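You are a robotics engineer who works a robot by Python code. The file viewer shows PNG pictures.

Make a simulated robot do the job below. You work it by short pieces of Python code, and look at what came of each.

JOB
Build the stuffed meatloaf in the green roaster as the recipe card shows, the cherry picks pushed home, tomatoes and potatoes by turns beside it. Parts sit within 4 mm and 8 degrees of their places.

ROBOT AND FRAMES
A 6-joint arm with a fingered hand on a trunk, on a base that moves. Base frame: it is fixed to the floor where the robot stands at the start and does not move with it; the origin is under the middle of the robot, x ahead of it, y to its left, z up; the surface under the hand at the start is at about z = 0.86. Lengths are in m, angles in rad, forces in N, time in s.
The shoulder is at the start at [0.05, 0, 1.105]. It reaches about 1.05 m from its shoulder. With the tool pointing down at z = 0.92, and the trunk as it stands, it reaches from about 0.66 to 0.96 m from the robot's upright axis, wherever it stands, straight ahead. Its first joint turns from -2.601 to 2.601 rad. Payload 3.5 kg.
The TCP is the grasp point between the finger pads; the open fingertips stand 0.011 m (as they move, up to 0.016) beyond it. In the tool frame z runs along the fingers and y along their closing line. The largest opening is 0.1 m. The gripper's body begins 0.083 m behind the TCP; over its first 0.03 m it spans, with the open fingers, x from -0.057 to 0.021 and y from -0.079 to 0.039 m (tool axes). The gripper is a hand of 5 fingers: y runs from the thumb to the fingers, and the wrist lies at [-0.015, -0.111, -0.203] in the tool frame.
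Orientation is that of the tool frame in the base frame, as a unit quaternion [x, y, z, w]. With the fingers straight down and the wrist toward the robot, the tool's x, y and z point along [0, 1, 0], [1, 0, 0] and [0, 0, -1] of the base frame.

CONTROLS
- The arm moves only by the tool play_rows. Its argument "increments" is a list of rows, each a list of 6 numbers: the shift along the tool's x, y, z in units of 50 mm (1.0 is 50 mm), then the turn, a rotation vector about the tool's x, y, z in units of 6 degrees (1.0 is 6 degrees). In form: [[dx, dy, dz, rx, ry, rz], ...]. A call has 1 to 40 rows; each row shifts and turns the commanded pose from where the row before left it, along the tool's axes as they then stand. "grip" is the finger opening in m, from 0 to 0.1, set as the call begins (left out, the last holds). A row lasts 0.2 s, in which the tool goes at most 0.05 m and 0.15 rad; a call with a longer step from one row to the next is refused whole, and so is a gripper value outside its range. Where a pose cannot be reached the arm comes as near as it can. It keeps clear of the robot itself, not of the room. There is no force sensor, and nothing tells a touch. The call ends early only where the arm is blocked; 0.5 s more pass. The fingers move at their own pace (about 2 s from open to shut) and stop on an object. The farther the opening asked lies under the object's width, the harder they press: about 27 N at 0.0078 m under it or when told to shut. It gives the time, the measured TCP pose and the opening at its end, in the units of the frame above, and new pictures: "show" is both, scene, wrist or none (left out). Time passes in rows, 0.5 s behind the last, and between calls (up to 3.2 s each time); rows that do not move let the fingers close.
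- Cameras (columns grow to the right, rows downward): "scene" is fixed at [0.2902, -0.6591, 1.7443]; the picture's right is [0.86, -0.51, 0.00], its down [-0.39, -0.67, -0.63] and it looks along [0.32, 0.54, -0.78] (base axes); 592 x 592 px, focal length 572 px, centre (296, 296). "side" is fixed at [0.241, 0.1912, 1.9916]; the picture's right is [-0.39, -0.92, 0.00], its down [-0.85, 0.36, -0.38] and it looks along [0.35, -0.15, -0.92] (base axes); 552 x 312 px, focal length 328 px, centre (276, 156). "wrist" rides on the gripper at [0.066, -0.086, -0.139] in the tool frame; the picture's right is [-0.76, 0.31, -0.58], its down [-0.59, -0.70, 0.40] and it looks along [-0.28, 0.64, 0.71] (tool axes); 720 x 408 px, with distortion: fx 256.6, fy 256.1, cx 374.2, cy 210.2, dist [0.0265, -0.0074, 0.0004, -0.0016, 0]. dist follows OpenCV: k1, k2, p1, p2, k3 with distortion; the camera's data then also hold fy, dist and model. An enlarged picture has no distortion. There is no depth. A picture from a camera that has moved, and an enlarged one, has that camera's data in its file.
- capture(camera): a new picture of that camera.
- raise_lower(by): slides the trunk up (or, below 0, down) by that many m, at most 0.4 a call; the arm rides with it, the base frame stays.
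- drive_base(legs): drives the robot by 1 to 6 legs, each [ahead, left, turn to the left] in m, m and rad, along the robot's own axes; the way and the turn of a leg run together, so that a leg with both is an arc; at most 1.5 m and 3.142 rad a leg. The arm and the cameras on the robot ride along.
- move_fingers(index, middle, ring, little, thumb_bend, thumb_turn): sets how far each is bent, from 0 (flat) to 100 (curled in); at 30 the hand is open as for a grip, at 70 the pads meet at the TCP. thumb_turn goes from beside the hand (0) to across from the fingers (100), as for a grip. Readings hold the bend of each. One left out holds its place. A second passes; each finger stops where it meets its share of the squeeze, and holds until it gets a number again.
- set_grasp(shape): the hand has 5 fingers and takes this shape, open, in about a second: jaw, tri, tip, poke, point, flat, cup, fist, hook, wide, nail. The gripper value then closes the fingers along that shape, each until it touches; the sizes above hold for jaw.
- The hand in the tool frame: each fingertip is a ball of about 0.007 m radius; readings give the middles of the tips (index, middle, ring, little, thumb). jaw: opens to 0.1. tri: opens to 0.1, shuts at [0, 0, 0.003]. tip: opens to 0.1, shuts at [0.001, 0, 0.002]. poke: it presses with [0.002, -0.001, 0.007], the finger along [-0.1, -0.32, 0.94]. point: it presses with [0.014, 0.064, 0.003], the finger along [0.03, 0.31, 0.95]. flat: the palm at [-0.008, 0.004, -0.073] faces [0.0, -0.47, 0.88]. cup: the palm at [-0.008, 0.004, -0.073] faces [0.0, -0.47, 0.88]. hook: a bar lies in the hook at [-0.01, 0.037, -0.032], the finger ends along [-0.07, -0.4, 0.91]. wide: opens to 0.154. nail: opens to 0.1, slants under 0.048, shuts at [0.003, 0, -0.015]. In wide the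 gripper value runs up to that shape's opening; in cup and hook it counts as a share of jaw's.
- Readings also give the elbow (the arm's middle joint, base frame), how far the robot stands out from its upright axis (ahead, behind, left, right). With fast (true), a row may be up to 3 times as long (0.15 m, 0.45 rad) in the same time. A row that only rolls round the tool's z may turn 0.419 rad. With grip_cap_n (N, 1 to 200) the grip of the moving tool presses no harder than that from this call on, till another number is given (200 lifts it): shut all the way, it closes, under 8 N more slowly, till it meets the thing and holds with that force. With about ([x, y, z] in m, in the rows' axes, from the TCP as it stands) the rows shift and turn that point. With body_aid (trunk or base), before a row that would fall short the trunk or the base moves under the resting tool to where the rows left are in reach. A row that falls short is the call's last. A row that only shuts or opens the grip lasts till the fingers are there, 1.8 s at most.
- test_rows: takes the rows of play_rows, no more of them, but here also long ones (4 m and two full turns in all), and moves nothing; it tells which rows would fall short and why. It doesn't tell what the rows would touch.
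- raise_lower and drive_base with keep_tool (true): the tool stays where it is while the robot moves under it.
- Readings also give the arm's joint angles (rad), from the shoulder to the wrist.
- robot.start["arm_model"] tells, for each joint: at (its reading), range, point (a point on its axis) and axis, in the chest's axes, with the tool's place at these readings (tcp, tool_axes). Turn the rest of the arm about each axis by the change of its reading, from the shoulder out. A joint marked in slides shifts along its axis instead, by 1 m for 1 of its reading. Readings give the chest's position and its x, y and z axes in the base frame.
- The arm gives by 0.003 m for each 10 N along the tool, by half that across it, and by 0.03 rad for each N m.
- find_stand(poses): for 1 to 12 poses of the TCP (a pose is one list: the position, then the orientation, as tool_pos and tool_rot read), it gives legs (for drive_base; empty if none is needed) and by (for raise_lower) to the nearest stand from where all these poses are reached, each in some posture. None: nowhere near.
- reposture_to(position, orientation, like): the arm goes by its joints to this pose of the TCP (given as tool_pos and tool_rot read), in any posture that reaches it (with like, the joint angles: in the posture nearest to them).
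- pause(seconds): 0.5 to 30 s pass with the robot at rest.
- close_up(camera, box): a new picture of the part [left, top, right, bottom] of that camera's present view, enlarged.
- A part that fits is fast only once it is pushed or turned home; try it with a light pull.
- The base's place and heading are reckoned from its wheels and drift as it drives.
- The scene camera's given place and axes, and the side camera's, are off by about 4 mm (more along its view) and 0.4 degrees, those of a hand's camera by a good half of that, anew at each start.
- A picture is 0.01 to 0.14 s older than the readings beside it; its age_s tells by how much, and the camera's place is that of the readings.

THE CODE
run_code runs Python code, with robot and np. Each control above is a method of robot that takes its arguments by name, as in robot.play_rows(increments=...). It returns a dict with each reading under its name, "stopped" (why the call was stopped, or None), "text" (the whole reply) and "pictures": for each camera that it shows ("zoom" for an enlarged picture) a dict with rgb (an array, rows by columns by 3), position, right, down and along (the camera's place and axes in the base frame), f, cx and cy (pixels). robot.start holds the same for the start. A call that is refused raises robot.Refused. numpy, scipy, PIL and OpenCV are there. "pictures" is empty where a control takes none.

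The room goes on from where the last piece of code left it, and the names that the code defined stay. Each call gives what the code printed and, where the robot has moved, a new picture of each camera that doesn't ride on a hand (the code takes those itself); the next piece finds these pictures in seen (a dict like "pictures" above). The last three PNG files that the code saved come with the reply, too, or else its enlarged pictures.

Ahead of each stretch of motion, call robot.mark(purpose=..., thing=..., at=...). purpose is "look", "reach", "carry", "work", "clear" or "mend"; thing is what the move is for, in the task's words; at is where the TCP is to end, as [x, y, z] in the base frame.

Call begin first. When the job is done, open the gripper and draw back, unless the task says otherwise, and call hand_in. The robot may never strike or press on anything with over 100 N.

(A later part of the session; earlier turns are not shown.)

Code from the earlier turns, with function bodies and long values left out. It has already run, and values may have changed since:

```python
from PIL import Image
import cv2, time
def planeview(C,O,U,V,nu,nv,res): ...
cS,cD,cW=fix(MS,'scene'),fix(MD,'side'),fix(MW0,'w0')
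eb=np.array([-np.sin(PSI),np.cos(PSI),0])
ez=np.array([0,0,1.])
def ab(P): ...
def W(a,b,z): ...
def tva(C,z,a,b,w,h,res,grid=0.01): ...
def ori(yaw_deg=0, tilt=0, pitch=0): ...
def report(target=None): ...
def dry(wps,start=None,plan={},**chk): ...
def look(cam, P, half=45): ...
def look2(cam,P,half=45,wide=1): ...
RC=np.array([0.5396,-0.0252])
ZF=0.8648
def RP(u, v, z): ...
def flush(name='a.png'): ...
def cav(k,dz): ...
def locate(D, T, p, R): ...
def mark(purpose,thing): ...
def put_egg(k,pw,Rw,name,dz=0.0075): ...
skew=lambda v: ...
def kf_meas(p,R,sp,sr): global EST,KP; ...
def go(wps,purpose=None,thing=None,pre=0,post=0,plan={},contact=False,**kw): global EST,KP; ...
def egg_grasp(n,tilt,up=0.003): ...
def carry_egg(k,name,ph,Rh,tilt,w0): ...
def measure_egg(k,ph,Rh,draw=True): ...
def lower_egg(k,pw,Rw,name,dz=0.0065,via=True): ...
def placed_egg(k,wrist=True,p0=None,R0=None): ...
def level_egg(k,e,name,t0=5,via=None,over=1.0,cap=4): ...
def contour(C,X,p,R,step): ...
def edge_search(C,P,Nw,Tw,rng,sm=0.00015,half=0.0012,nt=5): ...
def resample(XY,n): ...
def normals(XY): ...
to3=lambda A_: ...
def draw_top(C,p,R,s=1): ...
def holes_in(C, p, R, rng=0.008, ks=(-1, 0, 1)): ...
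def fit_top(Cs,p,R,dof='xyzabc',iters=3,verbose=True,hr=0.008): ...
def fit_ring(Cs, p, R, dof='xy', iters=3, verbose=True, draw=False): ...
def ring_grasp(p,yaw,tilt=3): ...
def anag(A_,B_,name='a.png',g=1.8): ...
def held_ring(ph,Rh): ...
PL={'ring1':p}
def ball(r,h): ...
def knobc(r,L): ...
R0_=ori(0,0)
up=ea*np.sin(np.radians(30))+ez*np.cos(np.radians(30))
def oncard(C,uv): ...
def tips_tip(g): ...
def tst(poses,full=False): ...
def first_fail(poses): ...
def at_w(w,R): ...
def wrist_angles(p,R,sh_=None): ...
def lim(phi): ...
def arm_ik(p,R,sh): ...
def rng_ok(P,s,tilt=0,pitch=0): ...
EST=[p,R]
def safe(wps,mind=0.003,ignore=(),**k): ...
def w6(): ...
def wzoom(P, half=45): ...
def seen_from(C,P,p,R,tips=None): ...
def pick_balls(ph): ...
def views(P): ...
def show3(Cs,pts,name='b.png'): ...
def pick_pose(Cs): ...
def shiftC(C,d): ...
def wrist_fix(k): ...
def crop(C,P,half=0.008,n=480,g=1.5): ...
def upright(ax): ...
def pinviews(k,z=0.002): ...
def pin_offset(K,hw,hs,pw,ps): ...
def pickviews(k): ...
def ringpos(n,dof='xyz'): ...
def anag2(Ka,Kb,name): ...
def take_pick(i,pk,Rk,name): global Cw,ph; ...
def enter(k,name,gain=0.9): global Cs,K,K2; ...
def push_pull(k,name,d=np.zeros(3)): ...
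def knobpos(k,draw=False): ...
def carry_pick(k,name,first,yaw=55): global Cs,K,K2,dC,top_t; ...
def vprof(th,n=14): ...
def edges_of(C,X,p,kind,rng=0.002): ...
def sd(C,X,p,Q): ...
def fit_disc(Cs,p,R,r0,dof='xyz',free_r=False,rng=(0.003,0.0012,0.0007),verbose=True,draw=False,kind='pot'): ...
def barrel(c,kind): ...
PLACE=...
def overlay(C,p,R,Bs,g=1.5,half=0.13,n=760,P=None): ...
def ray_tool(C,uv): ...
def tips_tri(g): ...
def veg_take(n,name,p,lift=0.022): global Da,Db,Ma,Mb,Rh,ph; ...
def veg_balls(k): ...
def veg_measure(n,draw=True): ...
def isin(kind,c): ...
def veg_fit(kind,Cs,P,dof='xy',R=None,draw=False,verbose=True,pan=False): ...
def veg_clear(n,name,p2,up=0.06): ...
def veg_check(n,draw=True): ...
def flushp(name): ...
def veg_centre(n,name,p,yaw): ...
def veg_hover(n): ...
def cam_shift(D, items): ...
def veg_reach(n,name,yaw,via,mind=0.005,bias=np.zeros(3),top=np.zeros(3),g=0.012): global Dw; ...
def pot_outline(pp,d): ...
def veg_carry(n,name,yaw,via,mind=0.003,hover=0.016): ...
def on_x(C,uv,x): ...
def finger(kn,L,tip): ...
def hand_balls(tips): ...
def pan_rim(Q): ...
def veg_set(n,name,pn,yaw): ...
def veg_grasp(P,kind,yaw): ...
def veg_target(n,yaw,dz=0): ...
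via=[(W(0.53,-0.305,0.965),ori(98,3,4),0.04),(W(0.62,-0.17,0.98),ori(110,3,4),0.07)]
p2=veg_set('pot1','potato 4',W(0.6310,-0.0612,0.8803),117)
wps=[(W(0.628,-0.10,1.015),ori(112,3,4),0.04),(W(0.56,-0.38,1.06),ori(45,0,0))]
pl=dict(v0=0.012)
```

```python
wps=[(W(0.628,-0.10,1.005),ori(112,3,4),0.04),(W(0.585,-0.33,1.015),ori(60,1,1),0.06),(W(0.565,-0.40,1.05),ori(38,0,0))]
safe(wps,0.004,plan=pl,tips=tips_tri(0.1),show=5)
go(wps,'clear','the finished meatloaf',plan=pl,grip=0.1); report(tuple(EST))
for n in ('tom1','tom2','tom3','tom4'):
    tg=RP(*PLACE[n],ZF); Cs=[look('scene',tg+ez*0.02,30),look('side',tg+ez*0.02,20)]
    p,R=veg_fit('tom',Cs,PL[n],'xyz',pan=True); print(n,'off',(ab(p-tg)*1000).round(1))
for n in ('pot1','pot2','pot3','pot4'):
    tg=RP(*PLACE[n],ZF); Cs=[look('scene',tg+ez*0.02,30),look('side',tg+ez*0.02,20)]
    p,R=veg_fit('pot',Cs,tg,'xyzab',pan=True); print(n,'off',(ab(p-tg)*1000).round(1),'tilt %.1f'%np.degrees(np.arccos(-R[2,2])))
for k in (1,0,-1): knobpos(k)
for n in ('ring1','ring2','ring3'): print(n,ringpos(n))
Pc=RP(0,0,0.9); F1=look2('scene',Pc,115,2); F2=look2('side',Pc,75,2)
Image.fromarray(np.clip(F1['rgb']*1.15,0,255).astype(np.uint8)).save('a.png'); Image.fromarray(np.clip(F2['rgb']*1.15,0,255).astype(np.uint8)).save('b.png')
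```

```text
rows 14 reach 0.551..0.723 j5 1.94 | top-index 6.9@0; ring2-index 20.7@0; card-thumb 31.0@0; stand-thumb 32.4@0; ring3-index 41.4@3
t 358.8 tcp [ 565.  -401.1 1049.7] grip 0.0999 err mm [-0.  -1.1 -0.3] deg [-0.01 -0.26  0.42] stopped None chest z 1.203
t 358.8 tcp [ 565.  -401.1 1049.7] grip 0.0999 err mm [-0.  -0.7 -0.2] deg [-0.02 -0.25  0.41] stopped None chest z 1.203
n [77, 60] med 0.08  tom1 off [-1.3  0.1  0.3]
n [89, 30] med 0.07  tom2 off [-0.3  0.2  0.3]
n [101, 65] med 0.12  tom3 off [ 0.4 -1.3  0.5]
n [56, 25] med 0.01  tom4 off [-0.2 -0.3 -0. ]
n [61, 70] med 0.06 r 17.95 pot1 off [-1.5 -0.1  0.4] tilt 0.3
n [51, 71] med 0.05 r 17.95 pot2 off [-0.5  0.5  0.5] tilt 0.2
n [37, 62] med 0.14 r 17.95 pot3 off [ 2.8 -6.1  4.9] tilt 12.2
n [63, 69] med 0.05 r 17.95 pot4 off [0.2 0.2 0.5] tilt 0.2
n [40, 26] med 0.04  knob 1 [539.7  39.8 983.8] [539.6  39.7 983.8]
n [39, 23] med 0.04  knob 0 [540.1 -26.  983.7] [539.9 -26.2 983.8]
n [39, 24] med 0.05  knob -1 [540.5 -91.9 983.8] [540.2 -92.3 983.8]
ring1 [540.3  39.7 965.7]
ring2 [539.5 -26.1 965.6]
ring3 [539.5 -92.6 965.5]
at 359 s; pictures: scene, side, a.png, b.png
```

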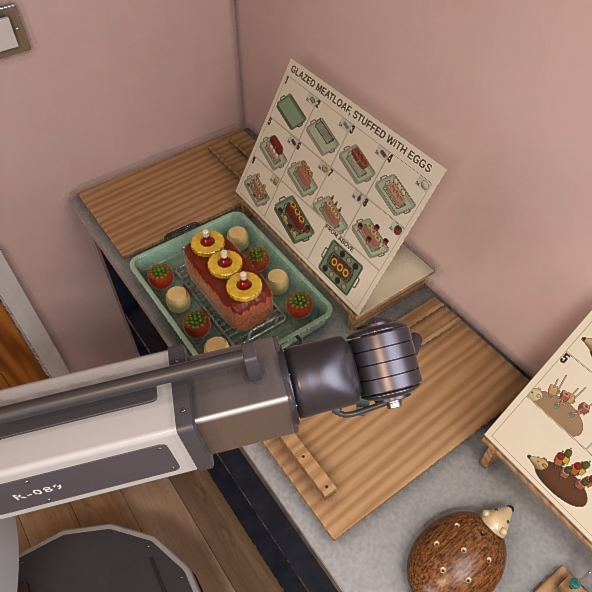

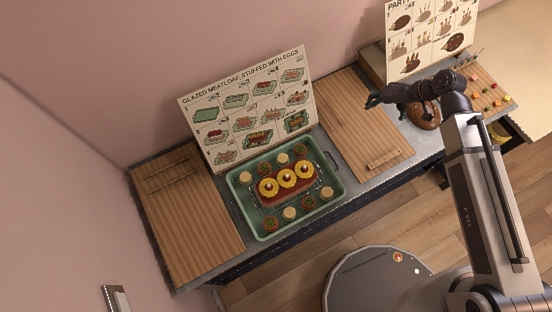

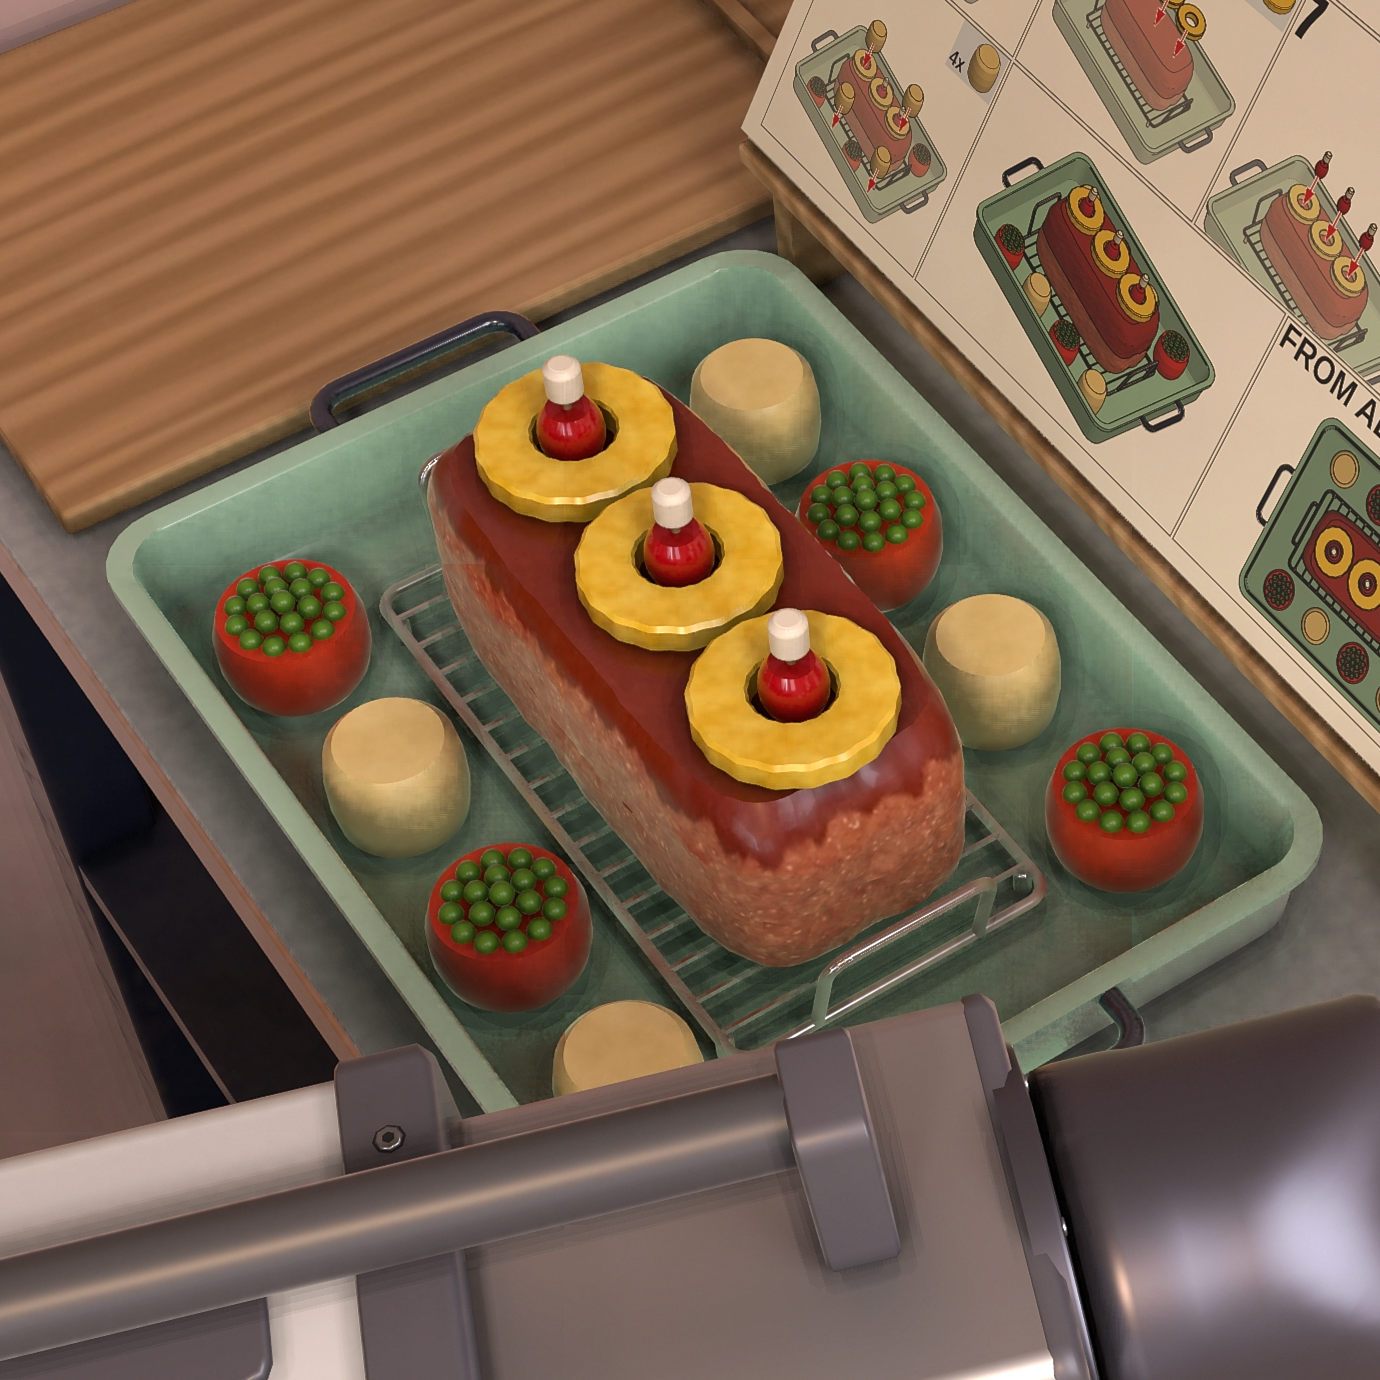

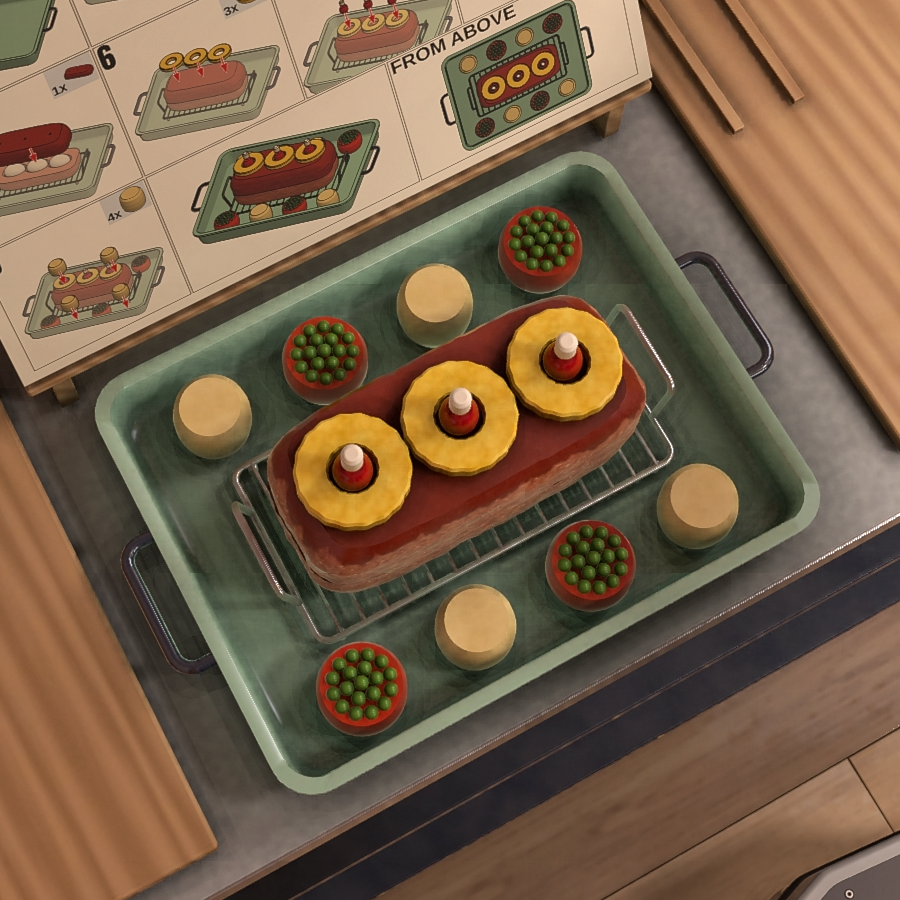

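```python
tg=RP(*PLACE['pot3'],ZF); Cd=look('side',tg+ez*0.02,20)
p,R=veg_fit('pot',[Cd],tg,'xy',draw=False); print('pot3 off',(ab(p-tg)*1000).round(1))
p,R=veg_fit('pot',[Cd],p,'xyab',draw=False); print('pot3 tilt %.1f'%np.degrees(np.arccos(-R[2,2])))
# the card's top view, rectified, with the measured parts drawn in at the card's scale
Pc=oncard(cS,np.array([341,268])*6); Cc=look('scene',Pc,36); res=0.00012; Wd,Hd=1000,760
im=planeview(Cc,Pc+eb*Wd*res/2+up*Hd*res/2,-eb,-up,Wd,Hd,res); Image.fromarray(np.clip(im*1.2,0,255).astype(np.uint8)).save('a.png')
r,g,b=[im[...,i].astype(float) for i in range(3)]
m=((g>r*0.98)|(im.max(2)<70)).astype(np.uint8); m=cv2.morphologyEx(m,cv2.MORPH_CLOSE,np.ones((5,5),np.uint8))
n,lab,st,ce=cv2.connectedComponentsWithStats(m); big=1+st[1:,4].argmax(); M=(lab==big)
from scipy.ndimage import binary_fill_holes
Fm=binary_fill_holes(M); rows=np.where(Fm.sum(1)>300)[0]; y0,y1=rows[0],rows[-1]+1; yy=int(y0+0.15*(y1-y0)); xs=np.where(Fm[yy])[0]; x0,x1=xs[0],xs[-1]+1
print('roaster px',x0,x1,y0,y1,'mm/px',350/(x1-x0),270/(y1-y0))
yel=((r>g*1.1)&(g>b*1.3)&(r>110)&(g>80)&Fm).astype(np.uint8); n,lab,st,ce=cv2.connectedComponentsWithStats(cv2.morphologyEx(yel,cv2.MORPH_OPEN,np.ones((5,5),np.uint8)))
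for i in range(1,n):
    if st[i,4]>800: print('blob u,v mm',round(((y0+y1)/2-ce[i,1]-0.5)*270/(y1-y0),1),round(((x0+x1)/2-ce[i,0]-0.5)*350/(x1-x0),1),st[i,4])
Image.fromarray(tva(F2,0.9008,RC[0],RC[1],0.40,0.32,0.0004)).save('b.png')
```

```text
n [68] med 0.04 r 17.95 pot3 off [0.6 1.  0. ]
n [63] med 0.14 r 17.95 pot3 tilt 18.4
roaster px 105 848 99 671 mm/px 0.47106325706594887 0.47202797202797203
blob u,v mm 91.6 -37.2 4008
blob u,v mm 91.4 110.5 3989
blob u,v mm -0.5 65.6 9034
blob u,v mm -0.4 -0.3 9086
blob u,v mm -0.3 -66.2 9088
blob u,v mm -92.4 36.5 4007
blob u,v mm -92.2 -111.2 4028
at 359 s; pictures: a.png, b.png
```

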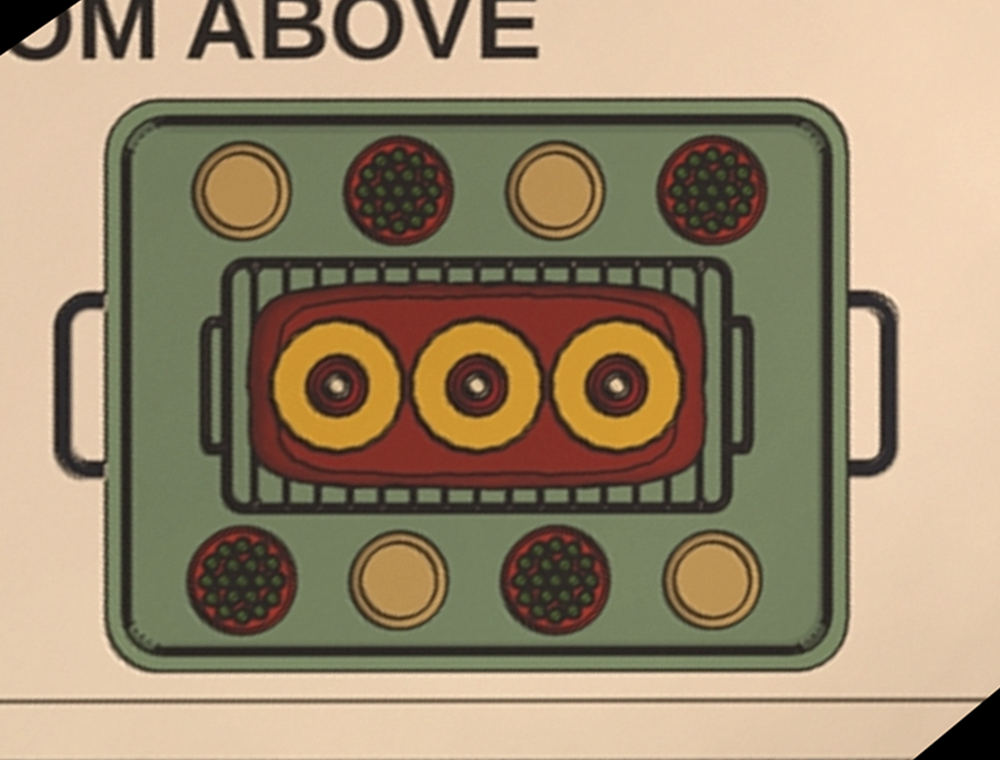

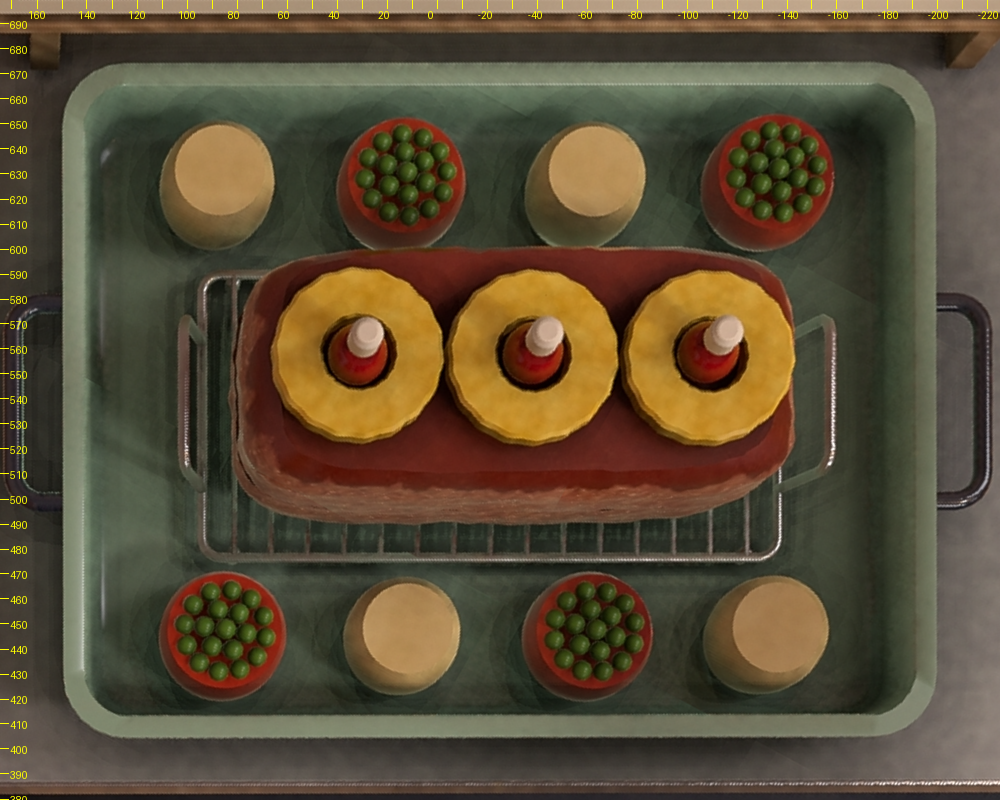

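```python
p,R=veg_fit('pot',[Cd],tg,'xy',verbose=False); top=p+ez*0.038
q,R=fit_disc([Cd],top,R0_,0.01795,'xyab',rng=(0.0008,0.0006)); print('side only, tilt %.1f'%np.degrees(np.arccos(-R[2,2])))
Cs_=look('scene',tg+ez*0.03,30); Cw_=wzoom(tg+ez*0.02)
q,R=fit_disc([Cs_,Cd],top,R0_,0.01795,'xyzab',rng=(0.0008,0.0006),draw=True); print('both, off',(ab(q-tg-ez*0.038)*1000).round(1),'tilt %.1f'%np.degrees(np.arccos(-R[2,2])))
flush('a.png')
r=robot.capture(camera='wrist'); Image.fromarray(np.asarray(r['pictures']['wrist']['rgb'])).resize((1440,816),Image.LANCZOS).save('b.png')
Image.fromarray(np.clip(crop(Cw_,tg+ez*0.02,0.05,600,1.2)['rgb'],0,255)).save('c.png')
```

```text
n [69] med 0.02 r 17.95 side only, tilt 0.9
n [45, 67] med 0.04 r 17.95 both, off [0.4 1.1 0. ] tilt 0.8
at 359 s; pictures: a.png, b.png, c.png
```

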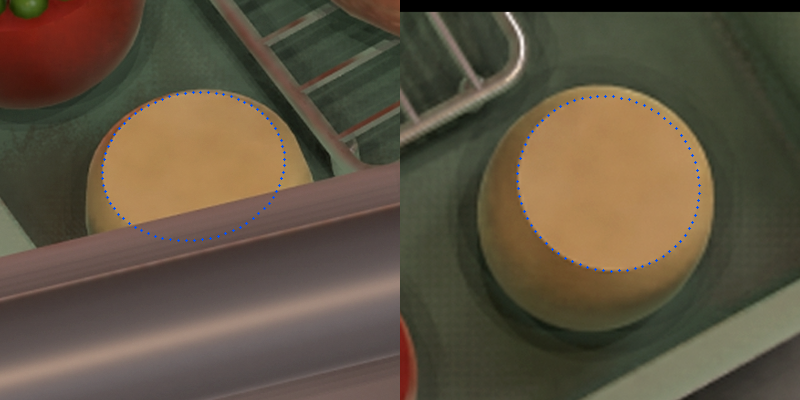

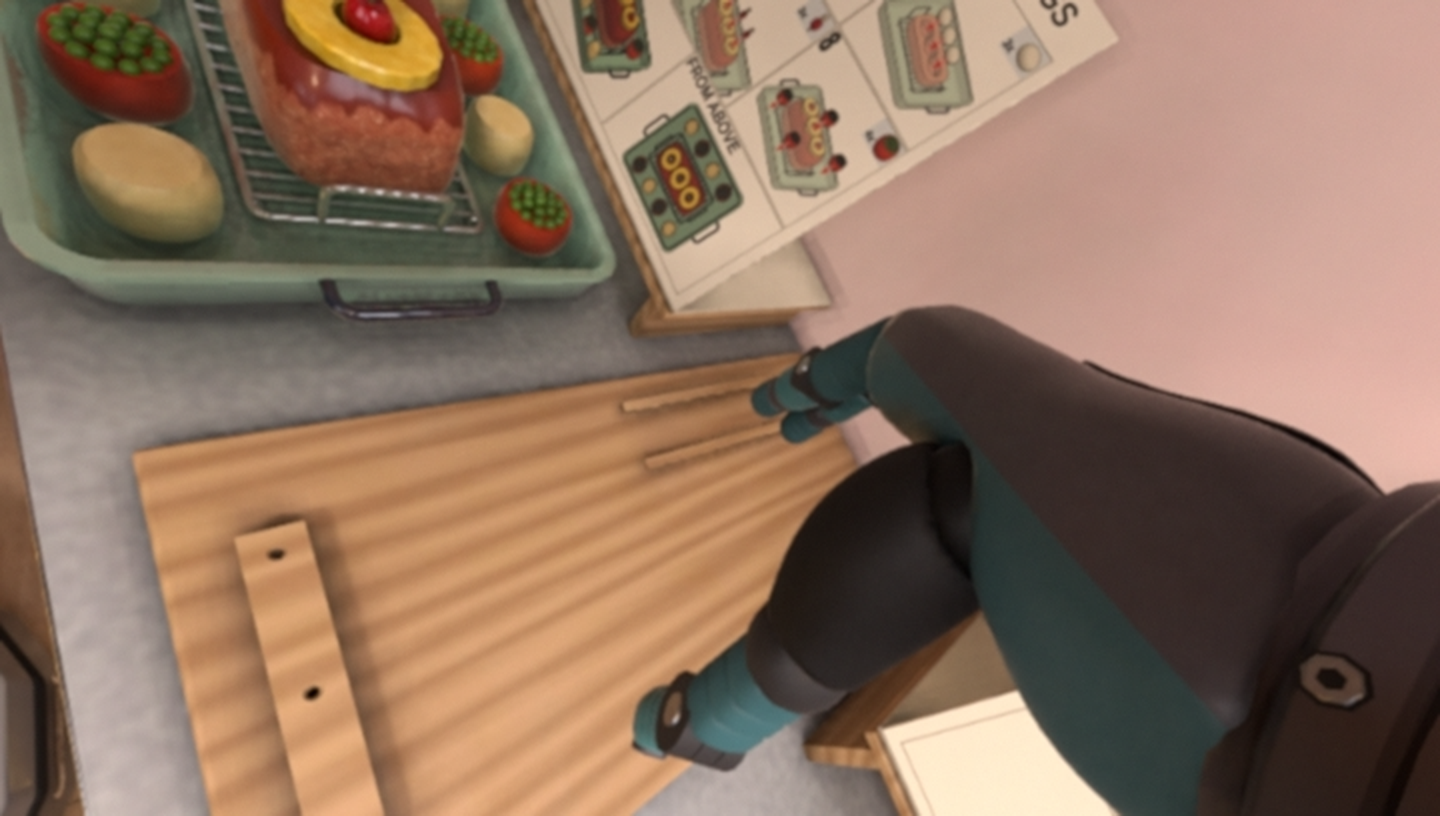

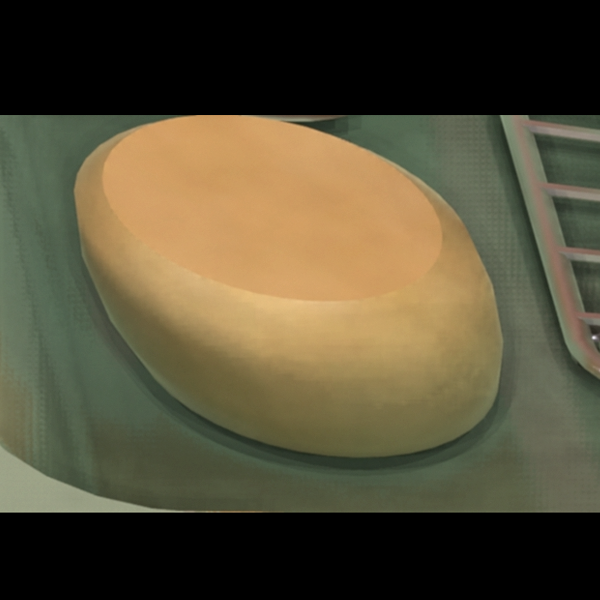

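Request:
hand_in()

```text
Handed in.
```

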